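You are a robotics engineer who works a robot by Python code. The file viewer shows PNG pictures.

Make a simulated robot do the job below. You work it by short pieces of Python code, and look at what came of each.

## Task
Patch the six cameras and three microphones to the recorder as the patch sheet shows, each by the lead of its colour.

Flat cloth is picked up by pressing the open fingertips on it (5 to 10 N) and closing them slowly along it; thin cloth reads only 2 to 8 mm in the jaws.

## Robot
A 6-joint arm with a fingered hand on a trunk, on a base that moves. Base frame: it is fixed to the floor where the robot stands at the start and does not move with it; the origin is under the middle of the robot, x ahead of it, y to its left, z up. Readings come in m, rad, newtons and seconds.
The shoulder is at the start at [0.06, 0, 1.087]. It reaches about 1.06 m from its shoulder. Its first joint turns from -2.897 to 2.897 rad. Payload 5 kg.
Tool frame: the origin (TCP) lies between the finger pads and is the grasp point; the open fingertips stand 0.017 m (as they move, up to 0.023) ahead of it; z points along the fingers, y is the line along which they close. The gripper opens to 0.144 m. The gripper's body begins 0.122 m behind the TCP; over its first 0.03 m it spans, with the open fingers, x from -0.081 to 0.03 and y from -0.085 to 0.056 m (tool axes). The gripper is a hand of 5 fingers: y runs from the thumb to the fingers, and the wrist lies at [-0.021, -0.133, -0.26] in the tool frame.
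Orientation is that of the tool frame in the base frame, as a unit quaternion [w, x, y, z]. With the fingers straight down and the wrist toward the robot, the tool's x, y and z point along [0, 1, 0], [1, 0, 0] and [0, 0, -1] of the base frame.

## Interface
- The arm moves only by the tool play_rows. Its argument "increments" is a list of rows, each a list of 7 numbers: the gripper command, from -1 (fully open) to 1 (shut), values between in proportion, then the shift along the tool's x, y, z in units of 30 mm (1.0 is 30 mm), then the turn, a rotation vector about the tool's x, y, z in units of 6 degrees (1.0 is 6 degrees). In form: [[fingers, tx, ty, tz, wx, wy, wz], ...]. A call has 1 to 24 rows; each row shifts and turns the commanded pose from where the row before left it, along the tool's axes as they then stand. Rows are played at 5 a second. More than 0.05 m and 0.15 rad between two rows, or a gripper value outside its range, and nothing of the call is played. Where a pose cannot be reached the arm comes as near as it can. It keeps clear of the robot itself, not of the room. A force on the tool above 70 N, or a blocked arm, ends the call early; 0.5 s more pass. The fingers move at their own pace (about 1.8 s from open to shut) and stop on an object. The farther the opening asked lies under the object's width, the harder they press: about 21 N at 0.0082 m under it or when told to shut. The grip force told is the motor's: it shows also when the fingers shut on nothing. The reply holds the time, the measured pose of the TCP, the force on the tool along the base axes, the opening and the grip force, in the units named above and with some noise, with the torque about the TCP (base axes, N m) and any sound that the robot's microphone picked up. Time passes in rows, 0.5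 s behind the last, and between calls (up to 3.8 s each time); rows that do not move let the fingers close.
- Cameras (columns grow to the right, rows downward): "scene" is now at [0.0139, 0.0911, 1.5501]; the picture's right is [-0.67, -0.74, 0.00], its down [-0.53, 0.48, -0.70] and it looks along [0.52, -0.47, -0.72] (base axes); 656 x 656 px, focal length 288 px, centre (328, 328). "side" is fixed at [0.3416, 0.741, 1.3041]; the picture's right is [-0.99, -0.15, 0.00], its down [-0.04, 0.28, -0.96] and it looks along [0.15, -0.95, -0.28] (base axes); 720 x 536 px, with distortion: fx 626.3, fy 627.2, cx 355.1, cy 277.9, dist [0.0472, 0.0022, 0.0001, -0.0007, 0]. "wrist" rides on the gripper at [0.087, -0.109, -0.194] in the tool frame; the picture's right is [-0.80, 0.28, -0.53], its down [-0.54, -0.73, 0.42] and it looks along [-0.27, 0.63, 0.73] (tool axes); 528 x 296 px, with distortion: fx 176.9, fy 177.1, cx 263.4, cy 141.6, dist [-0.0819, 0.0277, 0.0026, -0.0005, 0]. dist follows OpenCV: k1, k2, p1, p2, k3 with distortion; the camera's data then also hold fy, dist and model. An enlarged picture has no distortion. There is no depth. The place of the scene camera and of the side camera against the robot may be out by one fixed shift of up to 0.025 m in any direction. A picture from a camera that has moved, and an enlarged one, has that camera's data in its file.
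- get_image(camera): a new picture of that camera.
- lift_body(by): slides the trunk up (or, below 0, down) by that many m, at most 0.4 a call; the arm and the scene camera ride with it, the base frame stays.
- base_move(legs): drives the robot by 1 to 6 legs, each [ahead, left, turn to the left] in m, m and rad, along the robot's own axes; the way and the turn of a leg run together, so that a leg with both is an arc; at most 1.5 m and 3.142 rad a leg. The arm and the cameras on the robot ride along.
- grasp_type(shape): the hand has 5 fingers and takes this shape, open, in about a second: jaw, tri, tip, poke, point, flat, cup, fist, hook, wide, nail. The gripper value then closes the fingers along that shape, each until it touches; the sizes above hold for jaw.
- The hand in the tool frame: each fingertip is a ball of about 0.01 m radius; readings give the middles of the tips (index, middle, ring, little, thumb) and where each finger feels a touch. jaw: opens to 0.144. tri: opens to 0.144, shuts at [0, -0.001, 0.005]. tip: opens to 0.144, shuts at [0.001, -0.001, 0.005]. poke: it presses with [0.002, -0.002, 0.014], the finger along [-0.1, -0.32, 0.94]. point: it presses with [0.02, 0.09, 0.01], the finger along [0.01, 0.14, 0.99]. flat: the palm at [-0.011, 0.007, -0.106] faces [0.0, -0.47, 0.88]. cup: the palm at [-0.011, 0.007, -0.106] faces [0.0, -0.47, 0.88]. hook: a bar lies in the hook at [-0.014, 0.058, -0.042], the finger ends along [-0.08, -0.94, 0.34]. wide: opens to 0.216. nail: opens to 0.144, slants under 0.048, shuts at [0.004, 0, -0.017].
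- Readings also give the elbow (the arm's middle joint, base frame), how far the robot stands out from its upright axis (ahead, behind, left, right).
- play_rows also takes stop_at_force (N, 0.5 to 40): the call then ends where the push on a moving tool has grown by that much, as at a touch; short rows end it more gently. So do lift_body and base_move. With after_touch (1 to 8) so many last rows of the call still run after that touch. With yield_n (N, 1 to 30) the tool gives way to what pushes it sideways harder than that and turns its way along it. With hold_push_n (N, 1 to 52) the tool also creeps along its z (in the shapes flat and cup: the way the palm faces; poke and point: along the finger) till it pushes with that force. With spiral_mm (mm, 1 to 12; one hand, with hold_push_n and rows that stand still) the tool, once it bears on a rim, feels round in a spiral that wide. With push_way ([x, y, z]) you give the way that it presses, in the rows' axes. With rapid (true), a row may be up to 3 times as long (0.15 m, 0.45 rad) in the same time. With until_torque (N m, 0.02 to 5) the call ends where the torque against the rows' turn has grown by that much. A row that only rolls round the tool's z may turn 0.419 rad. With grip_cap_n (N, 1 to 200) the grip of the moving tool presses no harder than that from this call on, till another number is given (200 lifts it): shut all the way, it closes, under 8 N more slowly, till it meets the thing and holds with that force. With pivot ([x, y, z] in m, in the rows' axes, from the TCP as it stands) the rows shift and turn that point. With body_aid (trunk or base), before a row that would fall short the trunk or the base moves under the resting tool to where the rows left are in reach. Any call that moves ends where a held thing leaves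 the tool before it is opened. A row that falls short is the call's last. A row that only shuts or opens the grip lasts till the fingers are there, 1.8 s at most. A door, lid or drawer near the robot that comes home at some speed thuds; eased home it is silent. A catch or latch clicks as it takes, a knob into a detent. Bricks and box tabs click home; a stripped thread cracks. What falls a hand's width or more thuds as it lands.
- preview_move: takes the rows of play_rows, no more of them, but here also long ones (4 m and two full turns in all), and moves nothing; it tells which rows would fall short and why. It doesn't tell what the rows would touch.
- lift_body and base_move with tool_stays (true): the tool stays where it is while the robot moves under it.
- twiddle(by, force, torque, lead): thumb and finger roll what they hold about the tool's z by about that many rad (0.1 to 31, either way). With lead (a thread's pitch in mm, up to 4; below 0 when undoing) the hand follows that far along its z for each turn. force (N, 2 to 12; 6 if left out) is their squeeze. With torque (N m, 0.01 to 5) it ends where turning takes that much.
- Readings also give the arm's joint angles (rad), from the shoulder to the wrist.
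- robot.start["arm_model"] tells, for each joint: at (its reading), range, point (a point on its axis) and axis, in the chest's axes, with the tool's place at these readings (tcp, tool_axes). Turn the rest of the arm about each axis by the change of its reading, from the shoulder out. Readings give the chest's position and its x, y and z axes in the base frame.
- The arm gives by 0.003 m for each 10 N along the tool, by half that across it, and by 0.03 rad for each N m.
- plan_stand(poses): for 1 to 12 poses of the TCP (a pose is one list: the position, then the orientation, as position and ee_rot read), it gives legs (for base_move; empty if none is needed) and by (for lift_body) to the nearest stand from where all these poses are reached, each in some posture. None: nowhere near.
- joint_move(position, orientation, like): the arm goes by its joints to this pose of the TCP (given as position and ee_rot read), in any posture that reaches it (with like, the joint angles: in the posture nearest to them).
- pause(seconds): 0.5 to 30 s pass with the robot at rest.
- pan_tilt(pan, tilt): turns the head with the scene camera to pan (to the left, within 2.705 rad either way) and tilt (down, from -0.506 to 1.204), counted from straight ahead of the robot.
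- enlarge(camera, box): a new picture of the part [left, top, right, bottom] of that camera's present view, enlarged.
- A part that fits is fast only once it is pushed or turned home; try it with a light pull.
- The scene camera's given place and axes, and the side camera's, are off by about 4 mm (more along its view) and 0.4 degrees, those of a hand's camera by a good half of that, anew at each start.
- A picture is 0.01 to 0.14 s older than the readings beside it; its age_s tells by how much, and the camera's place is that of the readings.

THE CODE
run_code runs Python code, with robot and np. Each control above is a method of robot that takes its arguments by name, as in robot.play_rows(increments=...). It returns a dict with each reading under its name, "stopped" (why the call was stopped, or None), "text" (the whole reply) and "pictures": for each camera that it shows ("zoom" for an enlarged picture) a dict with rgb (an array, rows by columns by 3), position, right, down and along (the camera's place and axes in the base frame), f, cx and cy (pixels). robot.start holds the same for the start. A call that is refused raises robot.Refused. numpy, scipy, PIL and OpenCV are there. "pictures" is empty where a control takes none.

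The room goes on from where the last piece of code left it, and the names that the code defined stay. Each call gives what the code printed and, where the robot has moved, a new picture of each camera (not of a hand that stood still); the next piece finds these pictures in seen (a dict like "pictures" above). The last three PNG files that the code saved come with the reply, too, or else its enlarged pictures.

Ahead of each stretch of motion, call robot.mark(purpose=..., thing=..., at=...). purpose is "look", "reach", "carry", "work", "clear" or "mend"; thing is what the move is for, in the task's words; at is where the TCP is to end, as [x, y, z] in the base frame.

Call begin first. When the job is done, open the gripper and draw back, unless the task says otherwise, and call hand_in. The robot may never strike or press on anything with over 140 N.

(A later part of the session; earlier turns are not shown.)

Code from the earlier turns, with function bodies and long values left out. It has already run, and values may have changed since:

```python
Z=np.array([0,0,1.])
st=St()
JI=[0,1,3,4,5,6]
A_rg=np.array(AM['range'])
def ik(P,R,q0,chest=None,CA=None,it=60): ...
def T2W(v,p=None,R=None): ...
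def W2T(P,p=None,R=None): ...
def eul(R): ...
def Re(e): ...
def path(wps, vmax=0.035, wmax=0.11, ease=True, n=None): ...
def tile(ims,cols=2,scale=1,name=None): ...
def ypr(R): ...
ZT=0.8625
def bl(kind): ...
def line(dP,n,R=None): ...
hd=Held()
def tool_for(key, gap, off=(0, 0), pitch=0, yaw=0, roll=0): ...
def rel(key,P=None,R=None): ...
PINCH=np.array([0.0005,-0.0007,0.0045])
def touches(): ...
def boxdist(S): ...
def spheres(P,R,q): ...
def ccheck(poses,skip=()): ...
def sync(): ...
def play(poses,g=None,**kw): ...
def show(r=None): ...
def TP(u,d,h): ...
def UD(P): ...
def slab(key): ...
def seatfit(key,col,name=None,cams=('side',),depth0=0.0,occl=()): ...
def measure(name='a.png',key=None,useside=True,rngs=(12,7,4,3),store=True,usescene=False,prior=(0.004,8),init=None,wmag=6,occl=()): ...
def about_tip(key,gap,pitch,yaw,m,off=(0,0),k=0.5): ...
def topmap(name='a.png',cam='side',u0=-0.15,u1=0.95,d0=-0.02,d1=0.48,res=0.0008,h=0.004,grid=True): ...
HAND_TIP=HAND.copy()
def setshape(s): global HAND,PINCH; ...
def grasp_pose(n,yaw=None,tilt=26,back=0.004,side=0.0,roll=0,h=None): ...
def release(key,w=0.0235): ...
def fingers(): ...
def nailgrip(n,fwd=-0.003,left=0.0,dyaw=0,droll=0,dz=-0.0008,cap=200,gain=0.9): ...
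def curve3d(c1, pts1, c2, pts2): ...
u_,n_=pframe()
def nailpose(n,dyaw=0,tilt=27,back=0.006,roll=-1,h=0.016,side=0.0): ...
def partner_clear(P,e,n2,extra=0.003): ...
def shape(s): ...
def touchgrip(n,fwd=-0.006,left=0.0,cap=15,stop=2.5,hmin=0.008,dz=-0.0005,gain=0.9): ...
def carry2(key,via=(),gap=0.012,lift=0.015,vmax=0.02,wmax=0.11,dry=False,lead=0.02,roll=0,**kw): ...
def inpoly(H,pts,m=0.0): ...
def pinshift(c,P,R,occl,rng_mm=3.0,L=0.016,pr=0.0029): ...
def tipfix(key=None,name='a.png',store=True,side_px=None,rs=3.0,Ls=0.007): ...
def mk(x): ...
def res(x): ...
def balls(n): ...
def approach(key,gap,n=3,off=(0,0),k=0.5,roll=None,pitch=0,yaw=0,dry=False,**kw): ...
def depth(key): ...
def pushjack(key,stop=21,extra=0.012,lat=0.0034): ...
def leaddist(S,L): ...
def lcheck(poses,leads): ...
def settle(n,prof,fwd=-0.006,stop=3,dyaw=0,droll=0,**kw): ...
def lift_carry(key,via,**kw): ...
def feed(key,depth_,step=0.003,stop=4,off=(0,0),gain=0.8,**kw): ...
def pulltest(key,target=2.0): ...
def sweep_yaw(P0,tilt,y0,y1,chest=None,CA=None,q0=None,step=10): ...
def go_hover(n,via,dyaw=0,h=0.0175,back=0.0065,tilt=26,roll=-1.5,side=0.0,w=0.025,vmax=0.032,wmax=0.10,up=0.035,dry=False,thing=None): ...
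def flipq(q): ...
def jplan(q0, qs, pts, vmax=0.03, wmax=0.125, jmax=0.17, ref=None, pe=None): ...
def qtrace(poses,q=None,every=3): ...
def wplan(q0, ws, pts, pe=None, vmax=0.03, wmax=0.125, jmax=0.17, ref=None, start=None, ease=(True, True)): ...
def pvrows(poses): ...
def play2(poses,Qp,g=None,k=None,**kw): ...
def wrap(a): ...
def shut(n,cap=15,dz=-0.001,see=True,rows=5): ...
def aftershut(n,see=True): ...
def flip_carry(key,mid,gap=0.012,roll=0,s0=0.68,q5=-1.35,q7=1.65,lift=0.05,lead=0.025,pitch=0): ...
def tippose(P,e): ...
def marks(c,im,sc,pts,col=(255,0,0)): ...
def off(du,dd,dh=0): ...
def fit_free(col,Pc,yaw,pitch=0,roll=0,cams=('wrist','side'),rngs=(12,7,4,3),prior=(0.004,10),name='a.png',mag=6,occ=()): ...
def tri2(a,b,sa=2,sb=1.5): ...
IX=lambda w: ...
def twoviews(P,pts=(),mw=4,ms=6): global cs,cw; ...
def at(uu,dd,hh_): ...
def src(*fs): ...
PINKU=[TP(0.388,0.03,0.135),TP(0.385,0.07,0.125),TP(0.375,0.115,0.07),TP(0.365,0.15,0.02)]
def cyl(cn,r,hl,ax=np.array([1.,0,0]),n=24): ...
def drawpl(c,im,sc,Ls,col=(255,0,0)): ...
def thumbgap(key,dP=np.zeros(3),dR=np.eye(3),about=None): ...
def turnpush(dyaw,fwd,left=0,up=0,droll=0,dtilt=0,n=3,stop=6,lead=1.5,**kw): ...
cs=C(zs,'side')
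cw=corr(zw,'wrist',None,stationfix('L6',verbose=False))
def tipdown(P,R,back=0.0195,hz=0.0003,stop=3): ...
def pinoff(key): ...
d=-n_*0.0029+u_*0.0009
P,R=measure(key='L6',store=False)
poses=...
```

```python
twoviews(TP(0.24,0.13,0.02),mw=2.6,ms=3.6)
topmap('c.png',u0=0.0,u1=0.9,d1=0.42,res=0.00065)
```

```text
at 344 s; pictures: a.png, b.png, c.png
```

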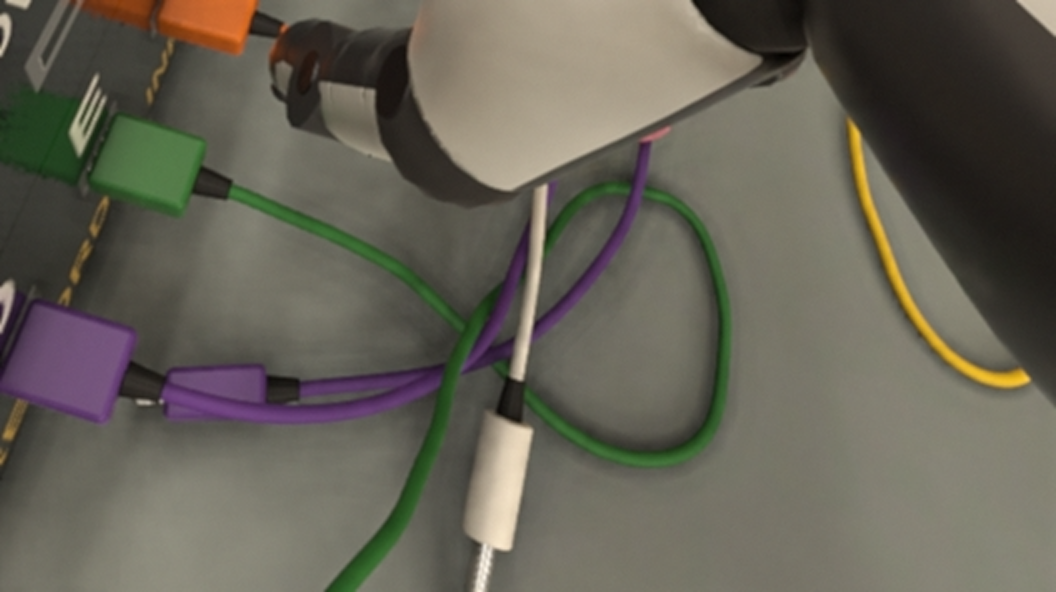

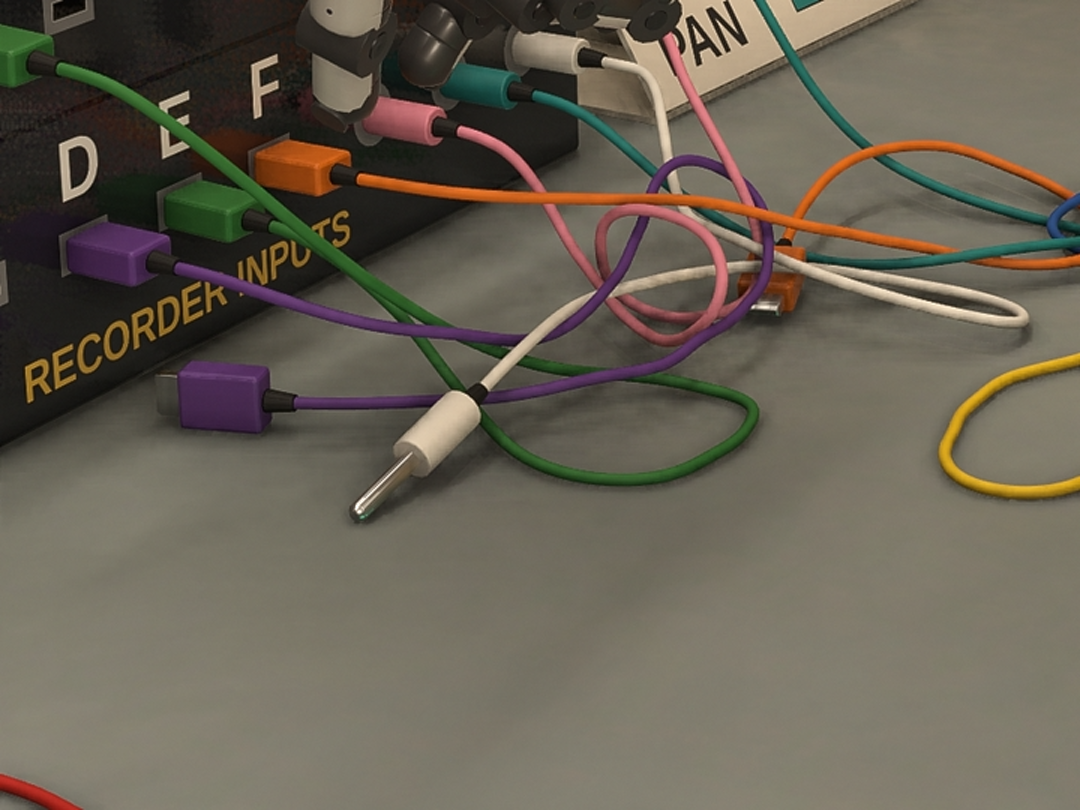

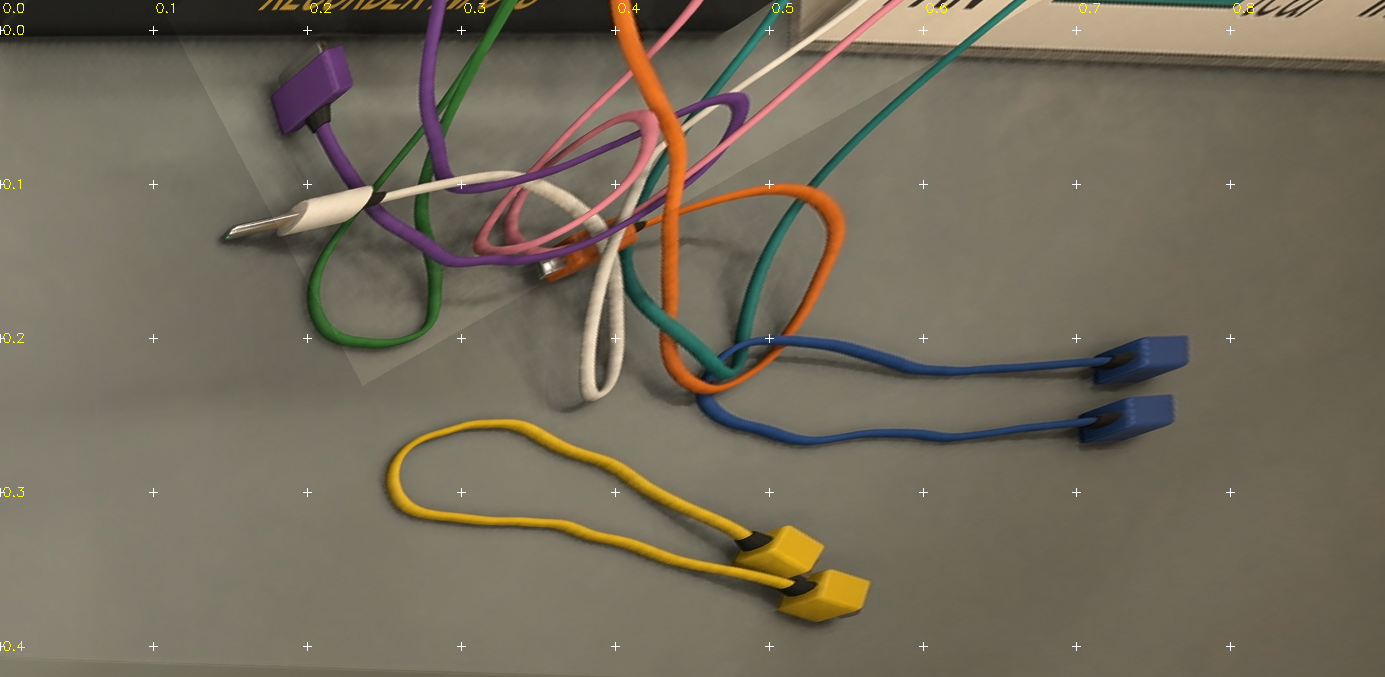

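```python
def c3(pw,ps,sa=2,sb=1.5):
    o=curve3d(cw,np.array(pw)/sa,cs,np.array(ps)/sb); 
    for X,e in o: print(UD(X).round(3),round(e*1000,1))
    return [X for X,e in o]
print('U3 leg'); GU=c3([(335,590),(400,520),(438,430),(460,355),(490,300),(560,220)],[(55,68),(100,82),(150,112),(250,188),(330,255),(400,305),(480,345),(560,365),(650,375),(740,400)])
print('D leg'); PD=c3([(170,390),(280,413),(380,402),(450,370),(500,310),(525,240)],[(175,268),(260,298),(380,326),(480,338),(550,335),(590,310),(630,255),(660,175)])
print('purple2 leg'); P2=c3([(300,388),(400,380),(490,355),(560,315),(615,245),(645,160)],[(295,402),(420,402),(530,392),(620,375),(690,345),(740,305),(765,250)])
print('E leg'); GE=c3([(230,190),(340,238),(420,285),(470,330),(530,400),(620,455)],[(275,228),(330,258),(400,320),(450,378),(490,425),(550,465),(620,480),(700,462)])
print('white lead'); WL=c3([(515,380),(530,300),(540,200)],[(487,385),(520,352),(570,310),(620,285),(700,268)])
tipW=tri2((487,550),(400,460)); rearW=tri2((510,415),(470,400)); print(UD(tipW),UD(rearW))
d=tipW-rearW; yw=np.degrees(np.arctan2(d[1],d[0])); pw=np.degrees(np.arcsin(d[2]/np.linalg.norm(d))); print(yw,pw)
Pc,Rw=fit_free('white',(tipW+rearW)/2,yw,pw,prior=(0.004,10))
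```

```text
U3 leg
[0.161 0.083 0.098] 0.0
[0.174 0.096 0.08 ] 0.2
[0.193 0.105 0.059] 0.1
[0.212 0.11  0.042] 0.1
[0.231 0.12  0.027] 0.2
[0.264 0.143 0.011] 0.2
D leg
[0.185 0.04  0.053] 0.3
[0.187 0.067 0.048] 0.2
[0.196 0.092 0.043] 0.3
[0.209 0.109 0.038] 0.2
[0.228 0.122 0.031] 0.1
[0.25  0.128 0.025] 0.1
purple2 leg
[0.197 0.072 0.01 ] 0.1
[0.206 0.1   0.012] 0.2
[0.219 0.125 0.014] 0.3
[0.235 0.144 0.016] 0.2
[0.26  0.16  0.016] 0.2
[0.289 0.168 0.019] 0.1
E leg
[0.233 0.038 0.052] 0.5
[0.232 0.072 0.04 ] 0.1
[0.23  0.099 0.022] 0.1
[0.224 0.118 0.012] 0.0
[0.212 0.14  0.009] 0.0
[0.206 0.169 0.004] 0.1
white lead
[0.215 0.132 0.021] 2.6
[0.234 0.132 0.025] 0.0
[0.262 0.131 0.028] 0.1
[0.1745 0.1304 0.0115] [0.2061 0.1321 0.0193]
67.8277292202307 -13.855238625420212
white centre [0.1919 0.1304 0.0134] ypr [ 69.6 -14.7   0.6] [109, 74] 0.07
at 344 s; pictures: a.png
```

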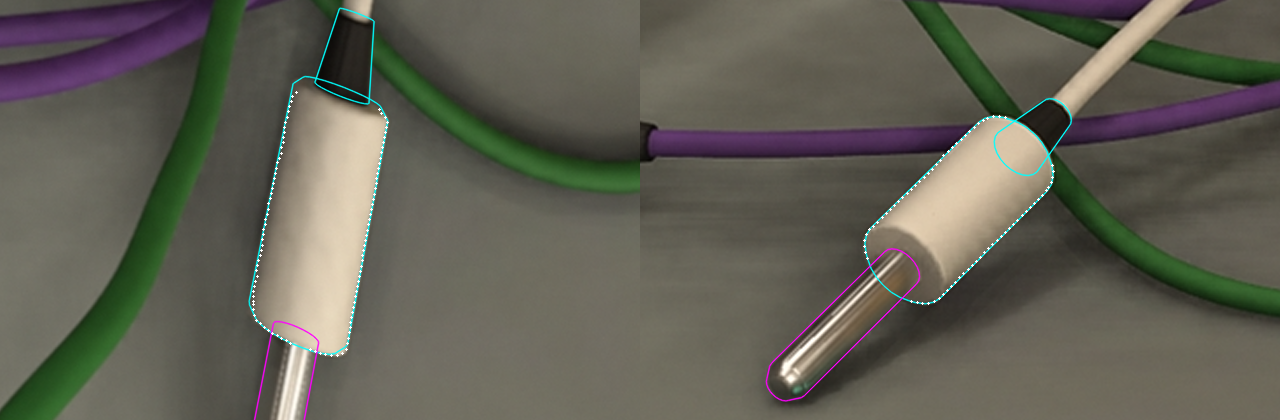

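```python
WP=(Pc.copy(),Rw.copy()); G=Pc+Rw@[-0.004,0,0]; print(UD(G))
print(A_rg[JI].round(2))
for y in (55,62,70):
  for tl in (0,8,16):
    for ro in (-15,0,15):
        P,e=tippose(G,[y,tl,ro]); out=[]
        for seed in ([0.3,0.6,0,1.7,-2.6,0.3,3.4],[0.6,0.6,0,1.7,-1.3,-0.7,1.7]):
            q,err=ik(P,Re(e),seed); out.append('%s %.4f'%(q[JI].round(2),err))
        S=spheres(P,Re(e),q)
        print(y,tl,ro,out,'box %.0f'%(boxdist(S).min()*1000),[int(leaddist(S,L).min()*1000) for L in (GU,PD,P2,GE)])
```

```text
[0.1958 0.1305 0.0144]
[[-2.86  2.86]
 [-1.47  2.06]
 [ 0.03  2.57]
 [-2.86  2.86]
 [-2.86  2.86]
 [-3.    3.  ]]
55 0 -15 ['[ 0.26  0.29  2.26 -2.47  0.46  2.5 ] 0.0000', '[ 0.26  0.29  2.26  0.9  -0.46 -0.41] 0.0000'] box 75 [-5, -13, -2, 5]
55 0 0 ['[ 0.31  0.33  2.05 -1.01  0.26  1.11] 0.0000', '[ 0.31  0.33  2.05 -1.01  0.26  1.11] 0.0000'] box 61 [3, -4, -4, 7]
55 0 15 ['[ 0.35  0.43  1.82 -2.86 -0.54  3.  ] 0.1313', '[ 0.35  0.43  1.82 -2.86 -0.54  3.  ] 0.1313'] box 48 [0, 4, -10, -3]
55 8 -15 ['[ 0.33  0.29  2.29 -2.86  0.42  2.95] 0.0000', '[ 0.33  0.29  2.28  0.5  -0.42  0.02] 0.0000'] box 78 [-6, -11, -2, 6]
55 8 0 ['[ 0.4   0.32  2.09 -2.86 -0.07  3.  ] 0.0460', '[ 0.38  0.32  2.09 -0.38  0.1   0.6 ] 0.0001'] box 63 [2, -3, -4, 7]
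55 8 15 ['[ 0.42  0.44  1.83 -2.86 -0.55  3.  ] 0.1163', '[ 0.42  0.44  1.83 -2.86 -0.55  3.  ] 0.1163'] box 52 [2, 5, -10, -5]
55 16 -15 ['[ 0.4   0.29  2.31 -2.86  0.43  3.  ] 0.0616', '[ 0.4   0.3   2.31  0.11 -0.47  0.47] 0.0001'] box 80 [-7, -9, -2, 7]
55 16 0 ['[ 0.46  0.32  2.11 -1.67 -0.15  2.04] 0.0000', '[ 0.46  0.32  2.11 -1.67 -0.15  2.03] 0.0000'] box 65 [2, -2, -4, 5]
55 16 15 ['[ 0.49  0.44  1.86 -2.52 -0.54  3.  ] 0.0152', '[ 0.49  0.44  1.86 -2.52 -0.54  3.  ] 0.0152'] box 53 [3, 5, -10, -6]
62 0 -15 ['[ 0.32  0.29  2.27 -2.83  0.4   2.75] 0.0000', '[ 0.32  0.29  2.27  0.52 -0.39 -0.19] 0.0000'] box 74 [-3, -14, 0, 3]
62 0 0 ['[ 0.37  0.32  2.07 -2.86 -0.1   3.  ] 0.0339', '[ 0.34  0.33  2.06 -0.7   0.17  0.73] 0.0000'] box 60 [3, -6, -2, 3]
62 0 15 ['[ 0.36  0.44  1.81 -2.86 -0.56  3.  ] 0.0926', '[ 0.36  0.44  1.81 -2.86 -0.56  3.  ] 0.0926'] box 47 [-1, -1, -7, 0]
62 8 -15 ['[ 0.39  0.29  2.29 -2.86  0.39  3.  ] 0.0657', '[ 0.39  0.29  2.28  0.07 -0.4   0.3 ] 0.0000'] box 76 [-4, -13, 0, 3]
62 8 0 ['[ 0.42  0.33  2.07 -2.43 -0.13  2.63] 0.0001', '[ 0.42  0.33  2.07 -2.42 -0.13  2.63] 0.0000'] box 61 [4, -4, -2, 4]
62 8 15 ['[ 0.44  0.45  1.81 -2.76 -0.58  3.  ] 0.0563', '[ 0.44  0.45  1.81 -2.76 -0.58  3.  ] 0.0563'] box 49 [0, 2, -7, -4]
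62 16 -15 ['[ 0.46  0.28  2.31 -2.86  0.36  3.  ] 0.1111', '[ 0.47  0.31  2.28 -0.27 -0.48  0.72] 0.0000'] box 77 [-5, -11, -1, 4]
62 16 0 ['[ 0.5   0.35  2.08 -1.72 -0.27  2.03] 0.0000', '[ 0.5   0.35  2.08 -1.72 -0.27  2.03] 0.0000'] box 62 [4, -3, -3, 5]
62 16 15 ['[ 0.51  0.46  1.82 -2.44 -0.61  2.9 ] 0.0000', '[ 0.51  0.46  1.82 -2.44 -0.61  2.9 ] 0.0000'] box 51 [1, 4, -7, -9]
70 0 -15 ['[ 0.38  0.29  2.27 -2.86  0.37  3.  ] 0.1109', '[ 0.39  0.29  2.26  0.   -0.37  0.16] 0.0000'] box 74 [-4, -10, 2, 0]
70 0 0 ['[ 0.38  0.33  2.05 -2.86 -0.13  2.97] 0.0219', '[ 0.38  0.33  2.05 -2.86 -0.13  2.97] 0.0219'] box 60 [1, -11, 0, 0]
70 0 15 ['[ 0.38  0.45  1.79 -2.86 -0.59  3.  ] 0.0488', '[ 0.38  0.45  1.79 -2.86 -0.59  3.  ] 0.0488'] box 48 [-3, -10, -4, 3]
70 8 -15 ['[ 0.45  0.28  2.29 -2.86  0.34  3.  ] 0.1291', '[ 0.46  0.31  2.26 -0.4  -0.43  0.62] 0.0000'] box 75 [-2, -13, 1, 0]
70 8 0 ['[ 0.46  0.35  2.04 -2.07 -0.24  2.19] 0.0000', '[ 0.46  0.35  2.04 -2.07 -0.24  2.19] 0.0001'] box 60 [4, -8, 0, 1]
70 8 15 ['[ 0.45  0.47  1.78 -2.65 -0.63  2.98] 0.0000', '[ 0.45  0.47  1.78 -2.65 -0.63  2.98] 0.0000'] box 48 [-1, -6, -4, 1]
70 16 -15 ['[ 0.52  0.27  2.3  -2.86  0.29  3.  ] 0.1646', '[ 0.53  0.34  2.24 -0.64 -0.53  0.96] 0.0000'] box 75 [-3, -13, 0, 1]
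70 16 0 ['[ 0.53  0.38  2.03 -1.77 -0.4   2.01] 0.0000', '[ 0.53  0.38  2.03 -1.77 -0.4   2.01] 0.0000'] box 60 [5, -4, -1, 2]
70 16 15 ['[ 0.52  0.5   1.77 -2.37 -0.71  2.76] 0.0000', '[ 0.52  0.5   1.77 -2.37 -0.71  2.76] 0.0000'] box 48 [0, -1, -4, -4]
at 344 s; pictures: none, as the robot has not moved
```

```python
eW=[69,15,2]; RW=Re(eW); G=WP[0]+WP[1]@[-0.0045,0,0]
H1=G-u_*0.016-n_*0.019+Z*0.045; H2=G-u_*0.012-n_*0.014+Z*0.019
P1,_=tippose(H1,eW); qg,err=ik(P1,RW,[0.53,0.38,0,2.03,-1.77,-0.4,2.01]); print(qg.round(2),err)
poses,Qp=wplan(st.q.copy(),[(0.7,(-1.62,0,1.92)),(1,qg[4:7])],[(0.35,TP(0.245,0.13,0.115)),(0.75,TP(0.19,0.16,0.095)),(1.0,H1)],pe=(P1,RW),ease=(True,False))
P2_,_=tippose(H2,eW); poses+=[(P1+(P2_-P1)*s,RW) for s in (0.55,0.88,1.0)]; Qp=np.r_[Qp,[qg]*3]
ccheck(poses); _=qtrace(poses,every=2); lcheck(poses,[GU,PD,P2,GE,PINKU]); print(pvrows(poses[:24]))
print(HAND_TIP[:16].round(4))
```

```text
[ 0.49  0.25  0.    2.06 -2.13 -0.43  2.42] 4.649058019985255e-06
rows 19, box 44 mm (row 0, ball 43), plugs 34 mm (row 0, ball 43), table 19, joint step 0.16, ik err 0.0001, q [ 0.5   0.31  0.    2.05 -2.01 -0.39  2.27]
0 [0.278 0.06  0.102] [-20.  25.  -0.] [ 0.24  0.43  1.76 -1.26  1.03  2.18]
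2 [0.271 0.086 0.11 ] [-7. 23. -2.] [ 0.25  0.31  1.9  -1.27  0.88  2.09]
4 [0.26  0.114 0.117] [ 7. 20. -4.] [ 0.28  0.19  2.05 -1.31  0.7   2.01]
6 [0.246 0.132 0.119] [20. 18. -7.] [ 0.31  0.1   2.16 -1.37  0.51  1.96]
8 [0.225 0.144 0.116] [34. 16. -8.] [ 0.33  0.05  2.23 -1.45  0.32  1.93]
10 [0.204 0.155 0.109] [47. 14. -9.] [ 0.37  0.04  2.27 -1.54  0.13  1.92]
12 [0.191 0.16  0.098] [60. 12. -8.] [ 0.43  0.06  2.26 -1.69 -0.1   1.95]
14 [0.184 0.154 0.075] [67. 14. -2.] [ 0.49  0.18  2.14 -1.99 -0.33  2.26]
16 [0.184 0.146 0.049] [69. 15.  2.] [ 0.5   0.28  2.05 -2.06 -0.41  2.34]
18 [0.186 0.144 0.038] [69. 15.  2.] [ 0.5   0.31  2.05 -2.01 -0.39  2.27]
18 [0.186 0.144 0.038] [69. 15.  2.] [ 0.5   0.31  2.05 -2.01 -0.39  2.27]
leads [[66, 67, 87, 36, 38], [63, 65, 85, 43, 43], [56, 62, 83, 52, 51], [53, 60, 81, 60, 60], [53, 62, 80, 71, 71], [55, 65, 79, 79, 82], [57, 67, 80, 79, 92], [59, 70, 80, 78, 103], [60, 68, 82, 76, 110], [52, 63, 82, 76, 117], [44, 58, 79, 77, 123], [38, 55, 76, 77, 124], [33, 51, 71, 73, 121], [25, 42, 62, 64, 114], [12, 33, 53, 55, 106], [-1, 23, 43, 45, 102], [-8, 10, 31, 32, 96], [-8, 3, 24, 24, 93], [-8, 0, 22, 21, 92]]
every row is in reach
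[[ 0.     -0.024   0.004   0.011 ]
 [ 0.     -0.0285 -0.01    0.0135]
 [ 0.     -0.035  -0.024   0.016 ]
 [ 0.     -0.038  -0.04    0.014 ]
 [ 0.001  -0.04   -0.056   0.015 ]
 [ 0.002  -0.042  -0.072   0.016 ]
 [ 0.005  -0.04   -0.09    0.02  ]
 [ 0.0065 -0.038  -0.1075  0.021 ]
 [ 0.008  -0.036  -0.125   0.022 ]
 [ 0.      0.022   0.005   0.01  ]
 [ 0.      0.028  -0.004   0.0115]
 [ 0.      0.036  -0.013   0.013 ]
 [ 0.002   0.045  -0.028   0.012 ]
 [ 0.004   0.055  -0.045   0.015 ]
 [ 0.006   0.05   -0.065   0.013 ]
 [ 0.008   0.045  -0.0825  0.0145]]
at 344 s; pictures: scene, wrist, side
```

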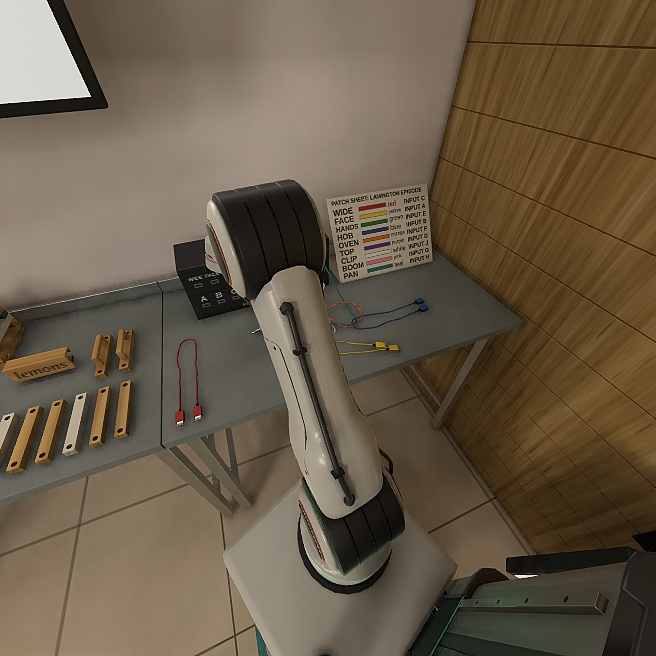

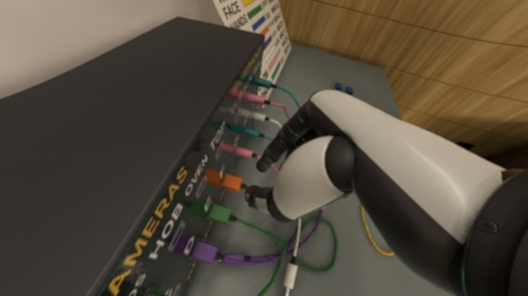

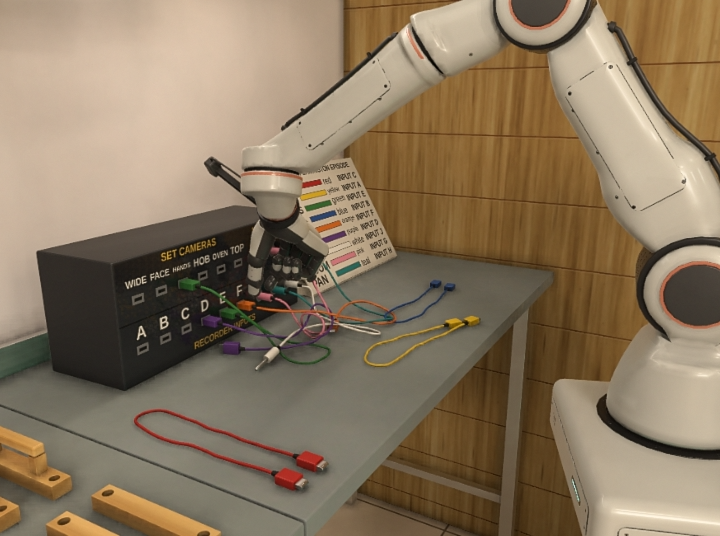

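```python
robot.mark(purpose='reach',thing='white lead, loose plug',at=list(tippose(G,eW)[0]))
r=play2(poses,Qp,st.g)
Pc,Rw=fit_free('white',WP[0],*ypr(WP[1])[:2],prior=(0.003,6),name='c.png')
twoviews(TP(0.195,0.12,0.035),mw=3.2,ms=5)
for i in (0,4): print((Rw.T@(T2W(st.r['fingertips'][i])-Pc)*1000).round(1))
```

```text
after row 19 q [ 0.51  0.31  2.05 -2.01 -0.41  2.26] off plan 0.16 None
t 348.5 p [ 0.6111 -0.1852  0.8965] eul [70.1 14.9  2.2] | off cmd (in,right,up) -2.3 1.2 -0.9 | F back -0.1 right 0.5 up 0.8 | open 0.0234 grip 0.1
  tips [-0.0003, 0.0222, 0.0063] [0.0001, -0.0228, 0.0037] touch None q [ 0.508  0.312  2.047 -2.007 -0.414  2.262]
white centre [0.1915 0.1289 0.0112] ypr [ 71.8 -11.4   0.6] [65, 66] 0.05
[ 1.7 -4.7 19.4]
[ 1.4 40.2 23.2]
at 348 s; pictures: scene, wrist, side, c.png, a.png, b.png
```

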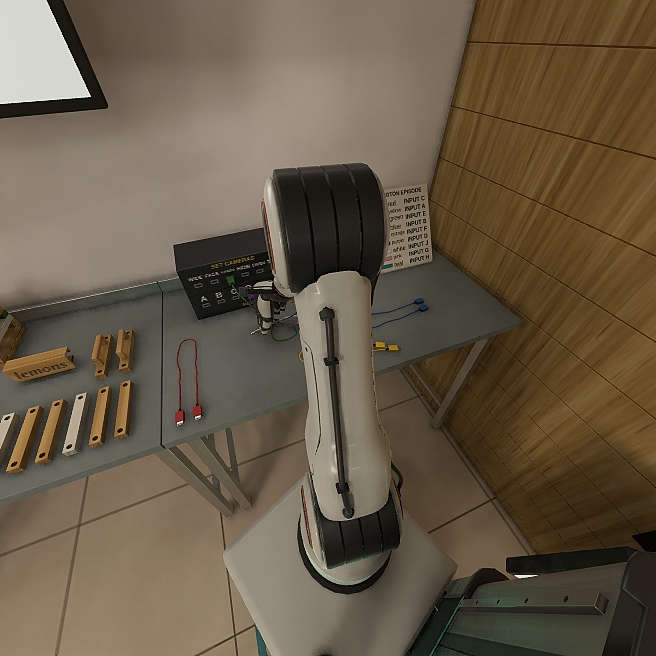

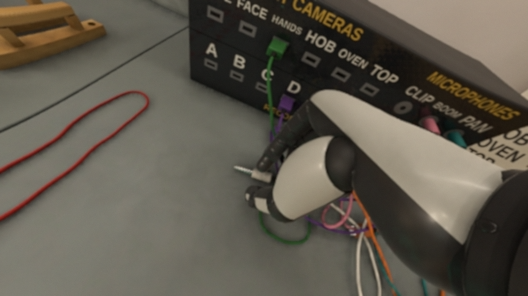

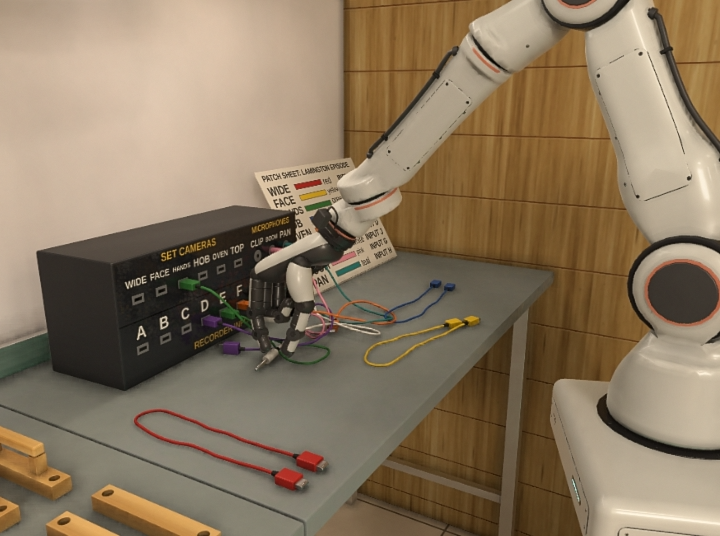

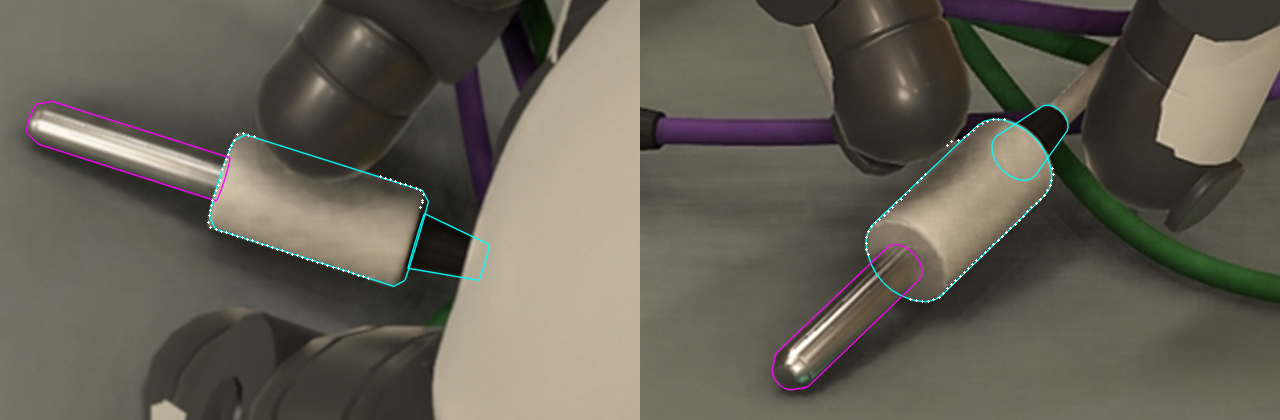

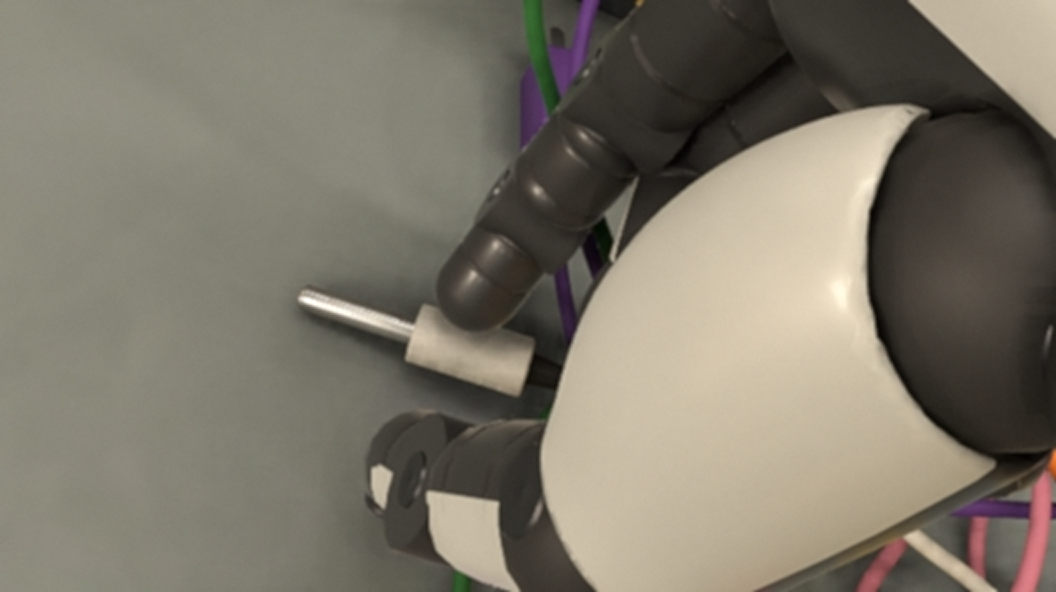

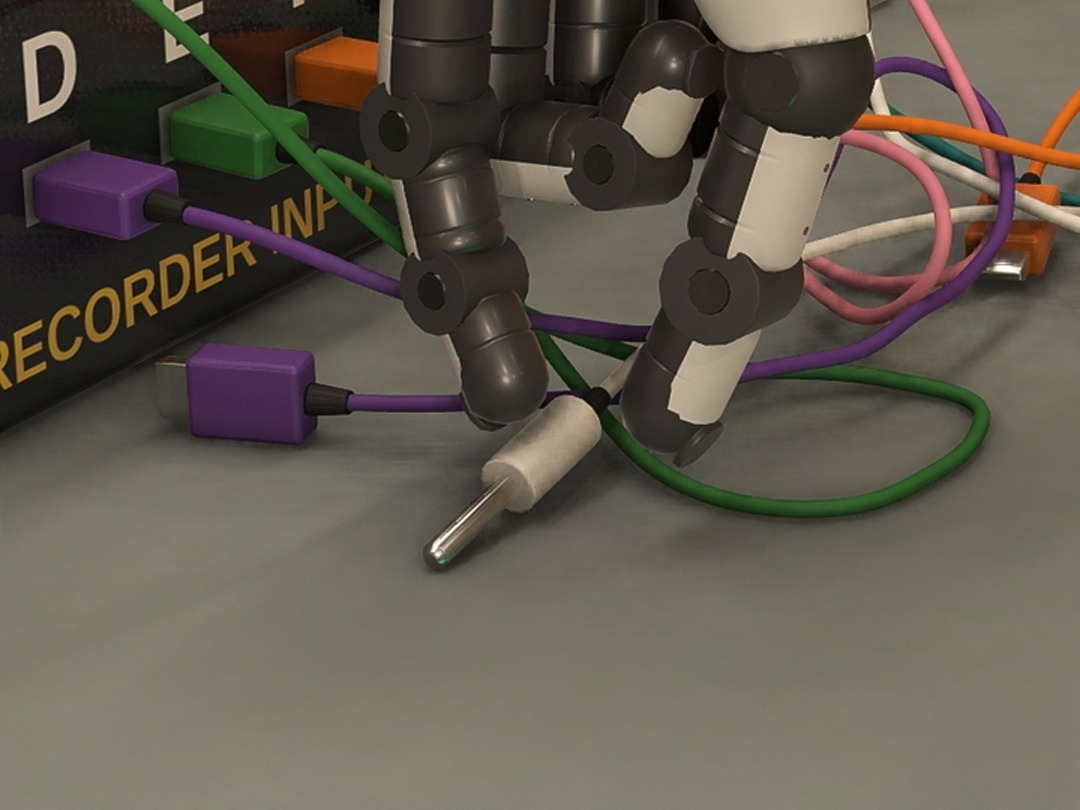

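```python
WP=(Pc.copy(),Rw.copy()); Gc=Pc+Rw@[-0.0055,0,0]; Gc[2]=ZT+0.0125
Q=Re(eul(st.cR)+[1,0,-2.5]); Qa=st.R@st.cR.T@Q; T=np.array(st.r['fingertips'])[[0,4]].mean(0); err=st.p-st.cp
Pf=Gc-Qa@T-err*0.6; d=Pf-st.cp; dz=Z*d[2]; dh=d-dz
poses=[(st.cp+dh*a+dz*b,Q) for a,b in ((0.35,0.03),(0.75,0.18),(0.97,0.45),(1,0.72),(1,0.9),(1,1.0))]
r=play(poses,stop_at_force=3); show()
Pc,Rw=fit_free('white',WP[0],*ypr(WP[1])[:2],prior=(0.003,6),name='c.png')
twoviews(TP(0.195,0.12,0.025),mw=4,ms=6)
for i in (0,4): print((Rw.T@(T2W(st.r['fingertips'][i])-Pc)*1000).round(1),UD(T2W(st.r['fingertips'][i])).round(4))
```

```text
t 350.5 p [ 0.6234 -0.2013  0.8771] eul [71.1 14.9 -0.5] | off cmd (in,right,up) -2.0 1.1 -0.5 | F back 0.2 right -0.2 up 2.2 | open 0.0226 grip 0.2
  tips [0.0011, 0.0212, 0.006] [0.0001, -0.0228, 0.0037] touch [None, None, None, None, [-0.0077, -0.0249, 0.0162]] q [ 0.534  0.379  2.025 -1.784 -0.401  1.998]
white centre [0.1912 0.1259 0.0083] ypr [74.9 -7.3  0.6] [96, 71] 0.03
[ -6.3 -17.7   3.2] [0.1958 0.1079 0.0121]
[-5.  26.4  4.6] [0.1974 0.1519 0.0137]
at 350 s; pictures: scene, wrist, side, c.png, a.png, b.png
```

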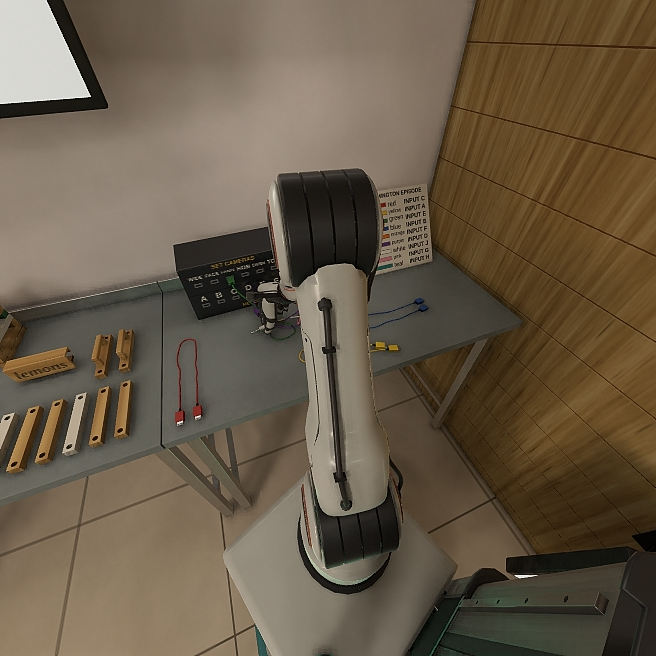

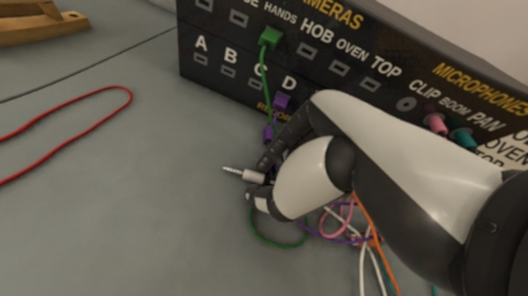

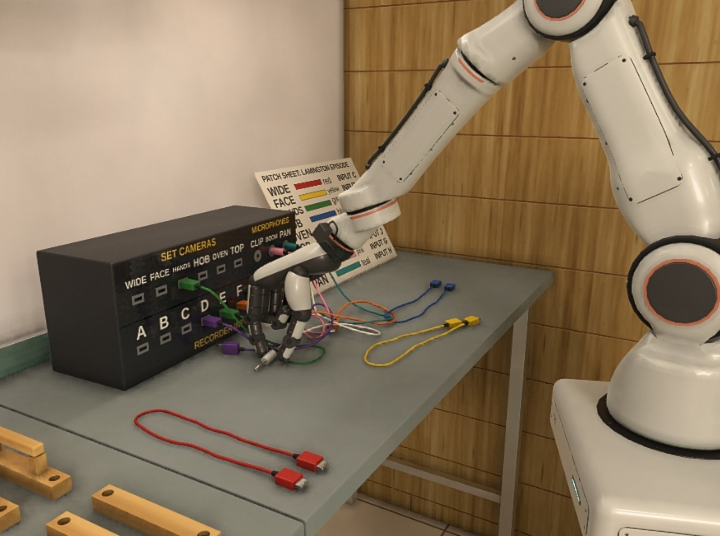

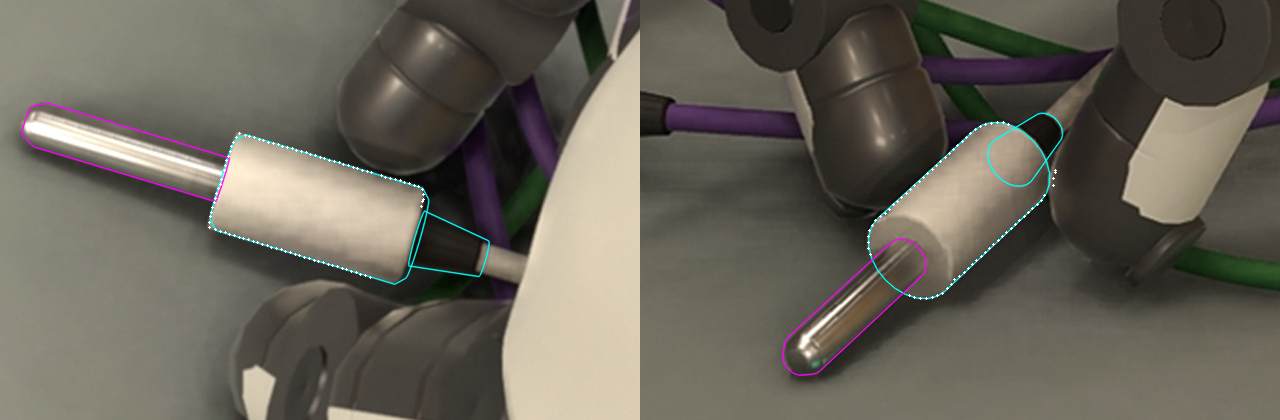

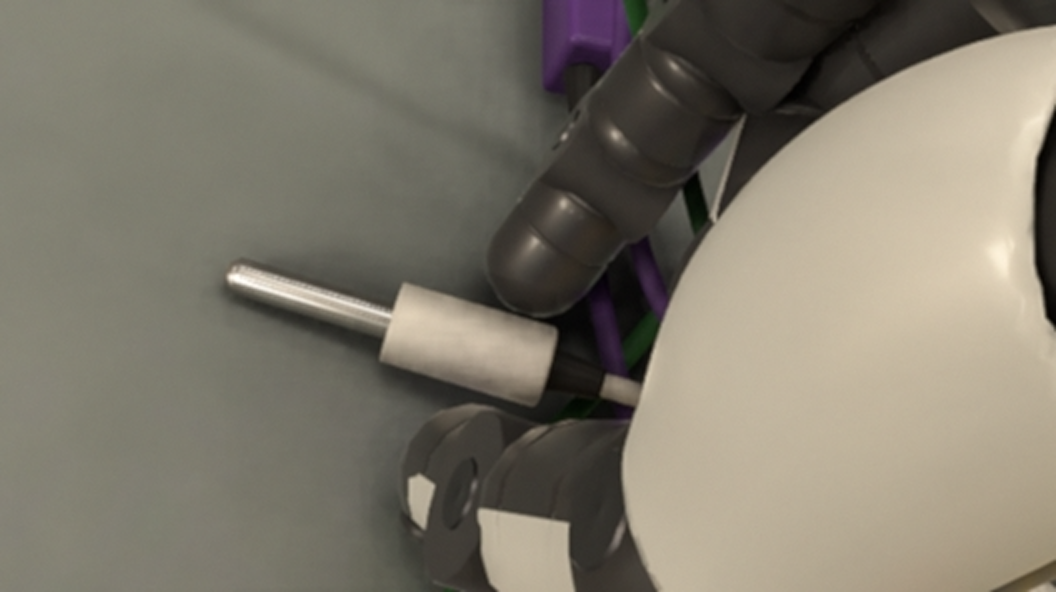

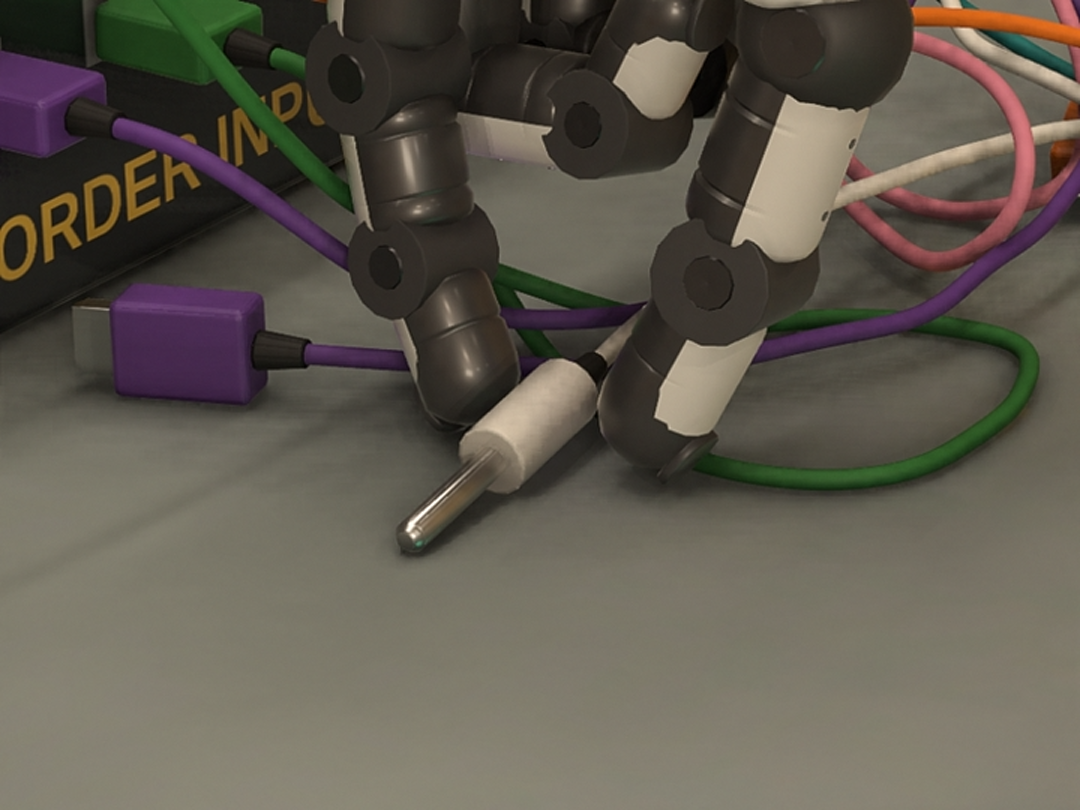

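```python
WP=(Pc.copy(),Rw.copy())
pin=st.cp+st.cR@PINCH; Q=Re(eul(st.cR)+[1.5,-6,0.5]); P=pin-Z*0.0014+n_*0.0015-Q@PINCH
r=play([(P,Q)]*6,[st.g]+[1]*5,grip_cap_n=12); show()
hd.col='white'; Pf=WP[0]+WP[1]@[bl('jack')/2,0.003,0]; hd.p=W2T(Pf); hd.R=st.R.T@WP[1]
measure(); touches()
```

```text
t 352.2 p [ 0.6253 -0.203   0.8774] eul [72.4  9.   0.1] | off cmd (in,right,up) -1.2 2.5 1.1 | F back 0.9 right 0.1 up 3.5 | open 0.0044 grip 11.8
  tips [0.0025, 0.0114, 0.0064] [0.0012, -0.0155, 0.0054] touch [[0.0013, 0.0047, 0.0074], None, None, None, [-0.0015, -0.0099, 0.0085]] q [ 0.483  0.365  2.019 -2.004 -0.305  2.124]
plug in tool [22.7 -4.6 14.4] ypr in grip [ 4.6 12.6 -0.7] pts [45, 51] err mm 0.04 wrist shift [ 0.3 -0.3  0.3]
 finger 0 in plug frame: touch [-23.1  -7.5   1.5] ball [-22.7 -14.2   2.8]
 finger 4 in plug frame: touch [-24.4   7.2  -0.3] ball [-22.1  12.7   3.3]
at 352 s; pictures: scene, wrist, side, a.png
```

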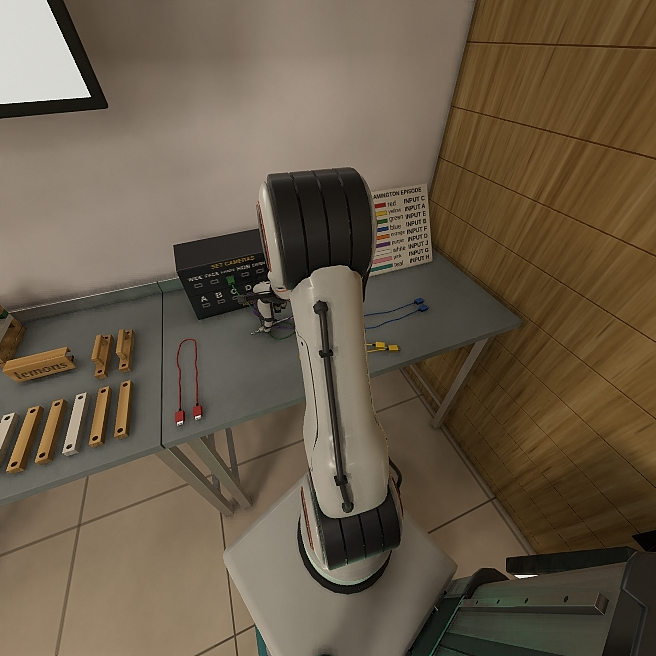

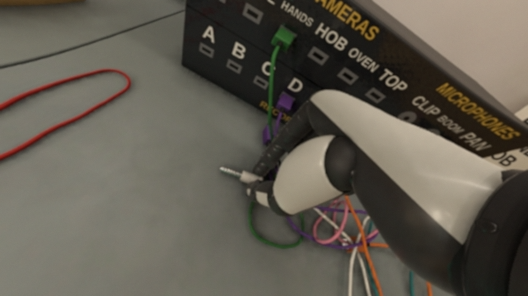

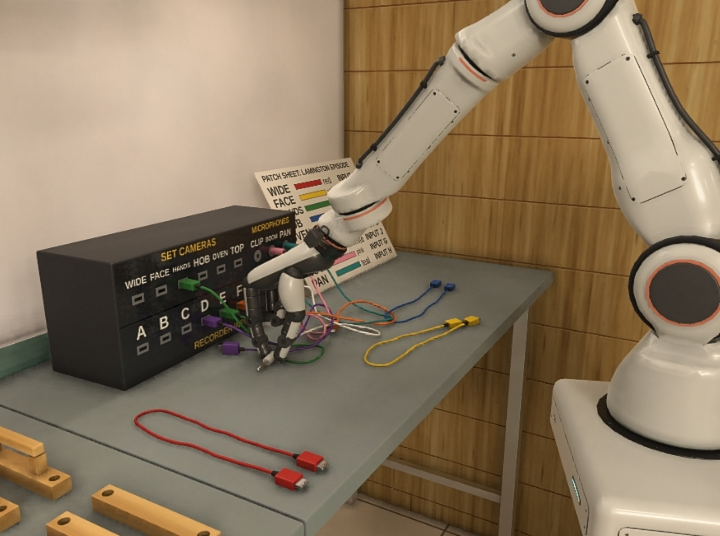

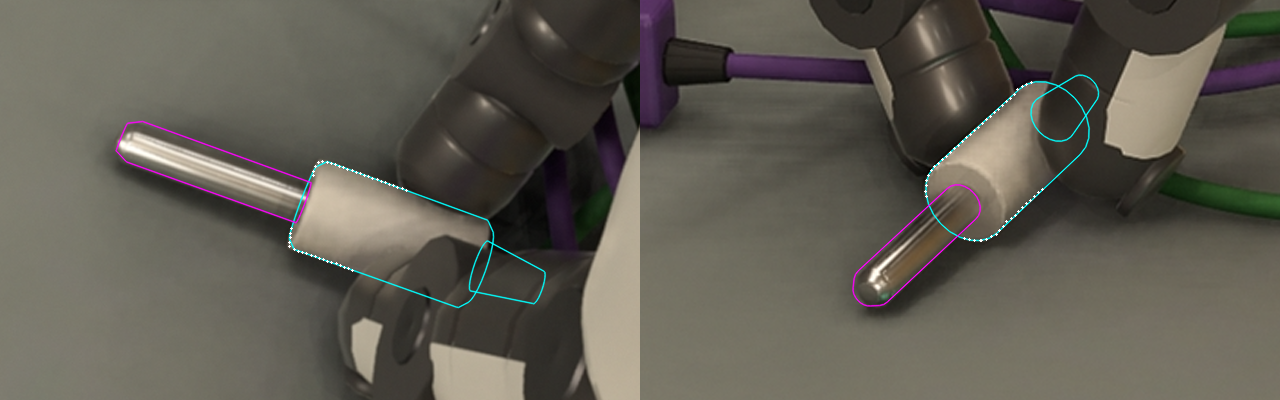

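```python
tipfix()
poses,Qp=flip_carry('U7',[(0.4,TP(0.225,0.165,0.11)),(0.78,TP(0.325,0.135,0.145))],gap=0.012,s0=0.36,q5=-1.6,q7=1.72,lift=0.04,pitch=-1)
ccheck(poses); _=qtrace(poses,every=2); lcheck(poses,[GU,PINKU]); print(pvrows(poses[:24]))
Pt,Rt=tool_for('U7',-0.029); ccheck([(Pt,Rt)])
```

```text
tip shift wrist [0.1 0.2] side [ 2.1 -1.6] score 0.072 miss 1.1 mm
rows 21, box 51 mm (row 20, ball 2), plugs 19 mm (row 0, ball 13), table 2, joint step 0.17, ik err 0.0001, q [ 0.35  0.52  0.    1.44 -1.12  1.38  1.62]
0 [0.197 0.126 0.021] [72.  9.  0.] [ 0.47  0.36  2.02 -2.03 -0.29  2.16]
2 [0.197 0.126 0.054] [72.  8. -4.] [ 0.47  0.27  2.07 -1.94 -0.25  2.05]
4 [0.209 0.148 0.096] [ 66.   5. -10.] [ 0.44  0.1   2.22 -1.69 -0.08  1.77]
6 [0.233 0.164 0.12 ] [ 53.   7. -12.] [ 0.41 -0.01  2.29 -1.52  0.11  1.71]
8 [0.265 0.155 0.135] [ 40.   9. -12.] [ 0.4   0.    2.24 -1.41  0.31  1.69]
10 [0.299 0.145 0.145] [ 26.  11. -11.] [ 0.39  0.05  2.16 -1.32  0.51  1.67]
12 [0.324 0.137 0.149] [11. 12. -8.] [ 0.38  0.12  2.04 -1.25  0.74  1.67]
14 [0.337 0.124 0.149] [-3. 12. -5.] [ 0.36  0.23  1.88 -1.19  0.98  1.66]
16 [0.342 0.102 0.147] [-18.  11.  -2.] [ 0.35  0.38  1.66 -1.14  1.23  1.66]
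18 [0.343 0.079 0.144] [-25.  11.  -0.] [ 0.35  0.48  1.49 -1.12  1.37  1.64]
20 [0.343 0.066 0.144] [-25.  11.  -0.] [ 0.35  0.52  1.44 -1.12  1.38  1.62]
20 [0.343 0.066 0.144] [-25.  11.  -0.] [ 0.35  0.52  1.44 -1.12  1.38  1.62]
leads [[4, 86], [5, 87], [-6, 93], [0, 101], [30, 109], [56, 118], [71, 120], [85, 114], [95, 101], [102, 86], [108, 74], [114, 61], [118, 54], [121, 47], [123, 41], [125, 33], [127, 25], [129, 18], [131, 13], [134, 11], [135, 11]]
every row is in reach
rows 1, box 10 mm (row 0, ball 43), plugs 3 mm (row 0, ball 10), table 125, joint step 1.73, ik err 0.0000, q [ 0.35  0.63  0.    1.27 -1.13  1.42  1.58]
at 352 s; pictures: scene, wrist, side, a.png
```

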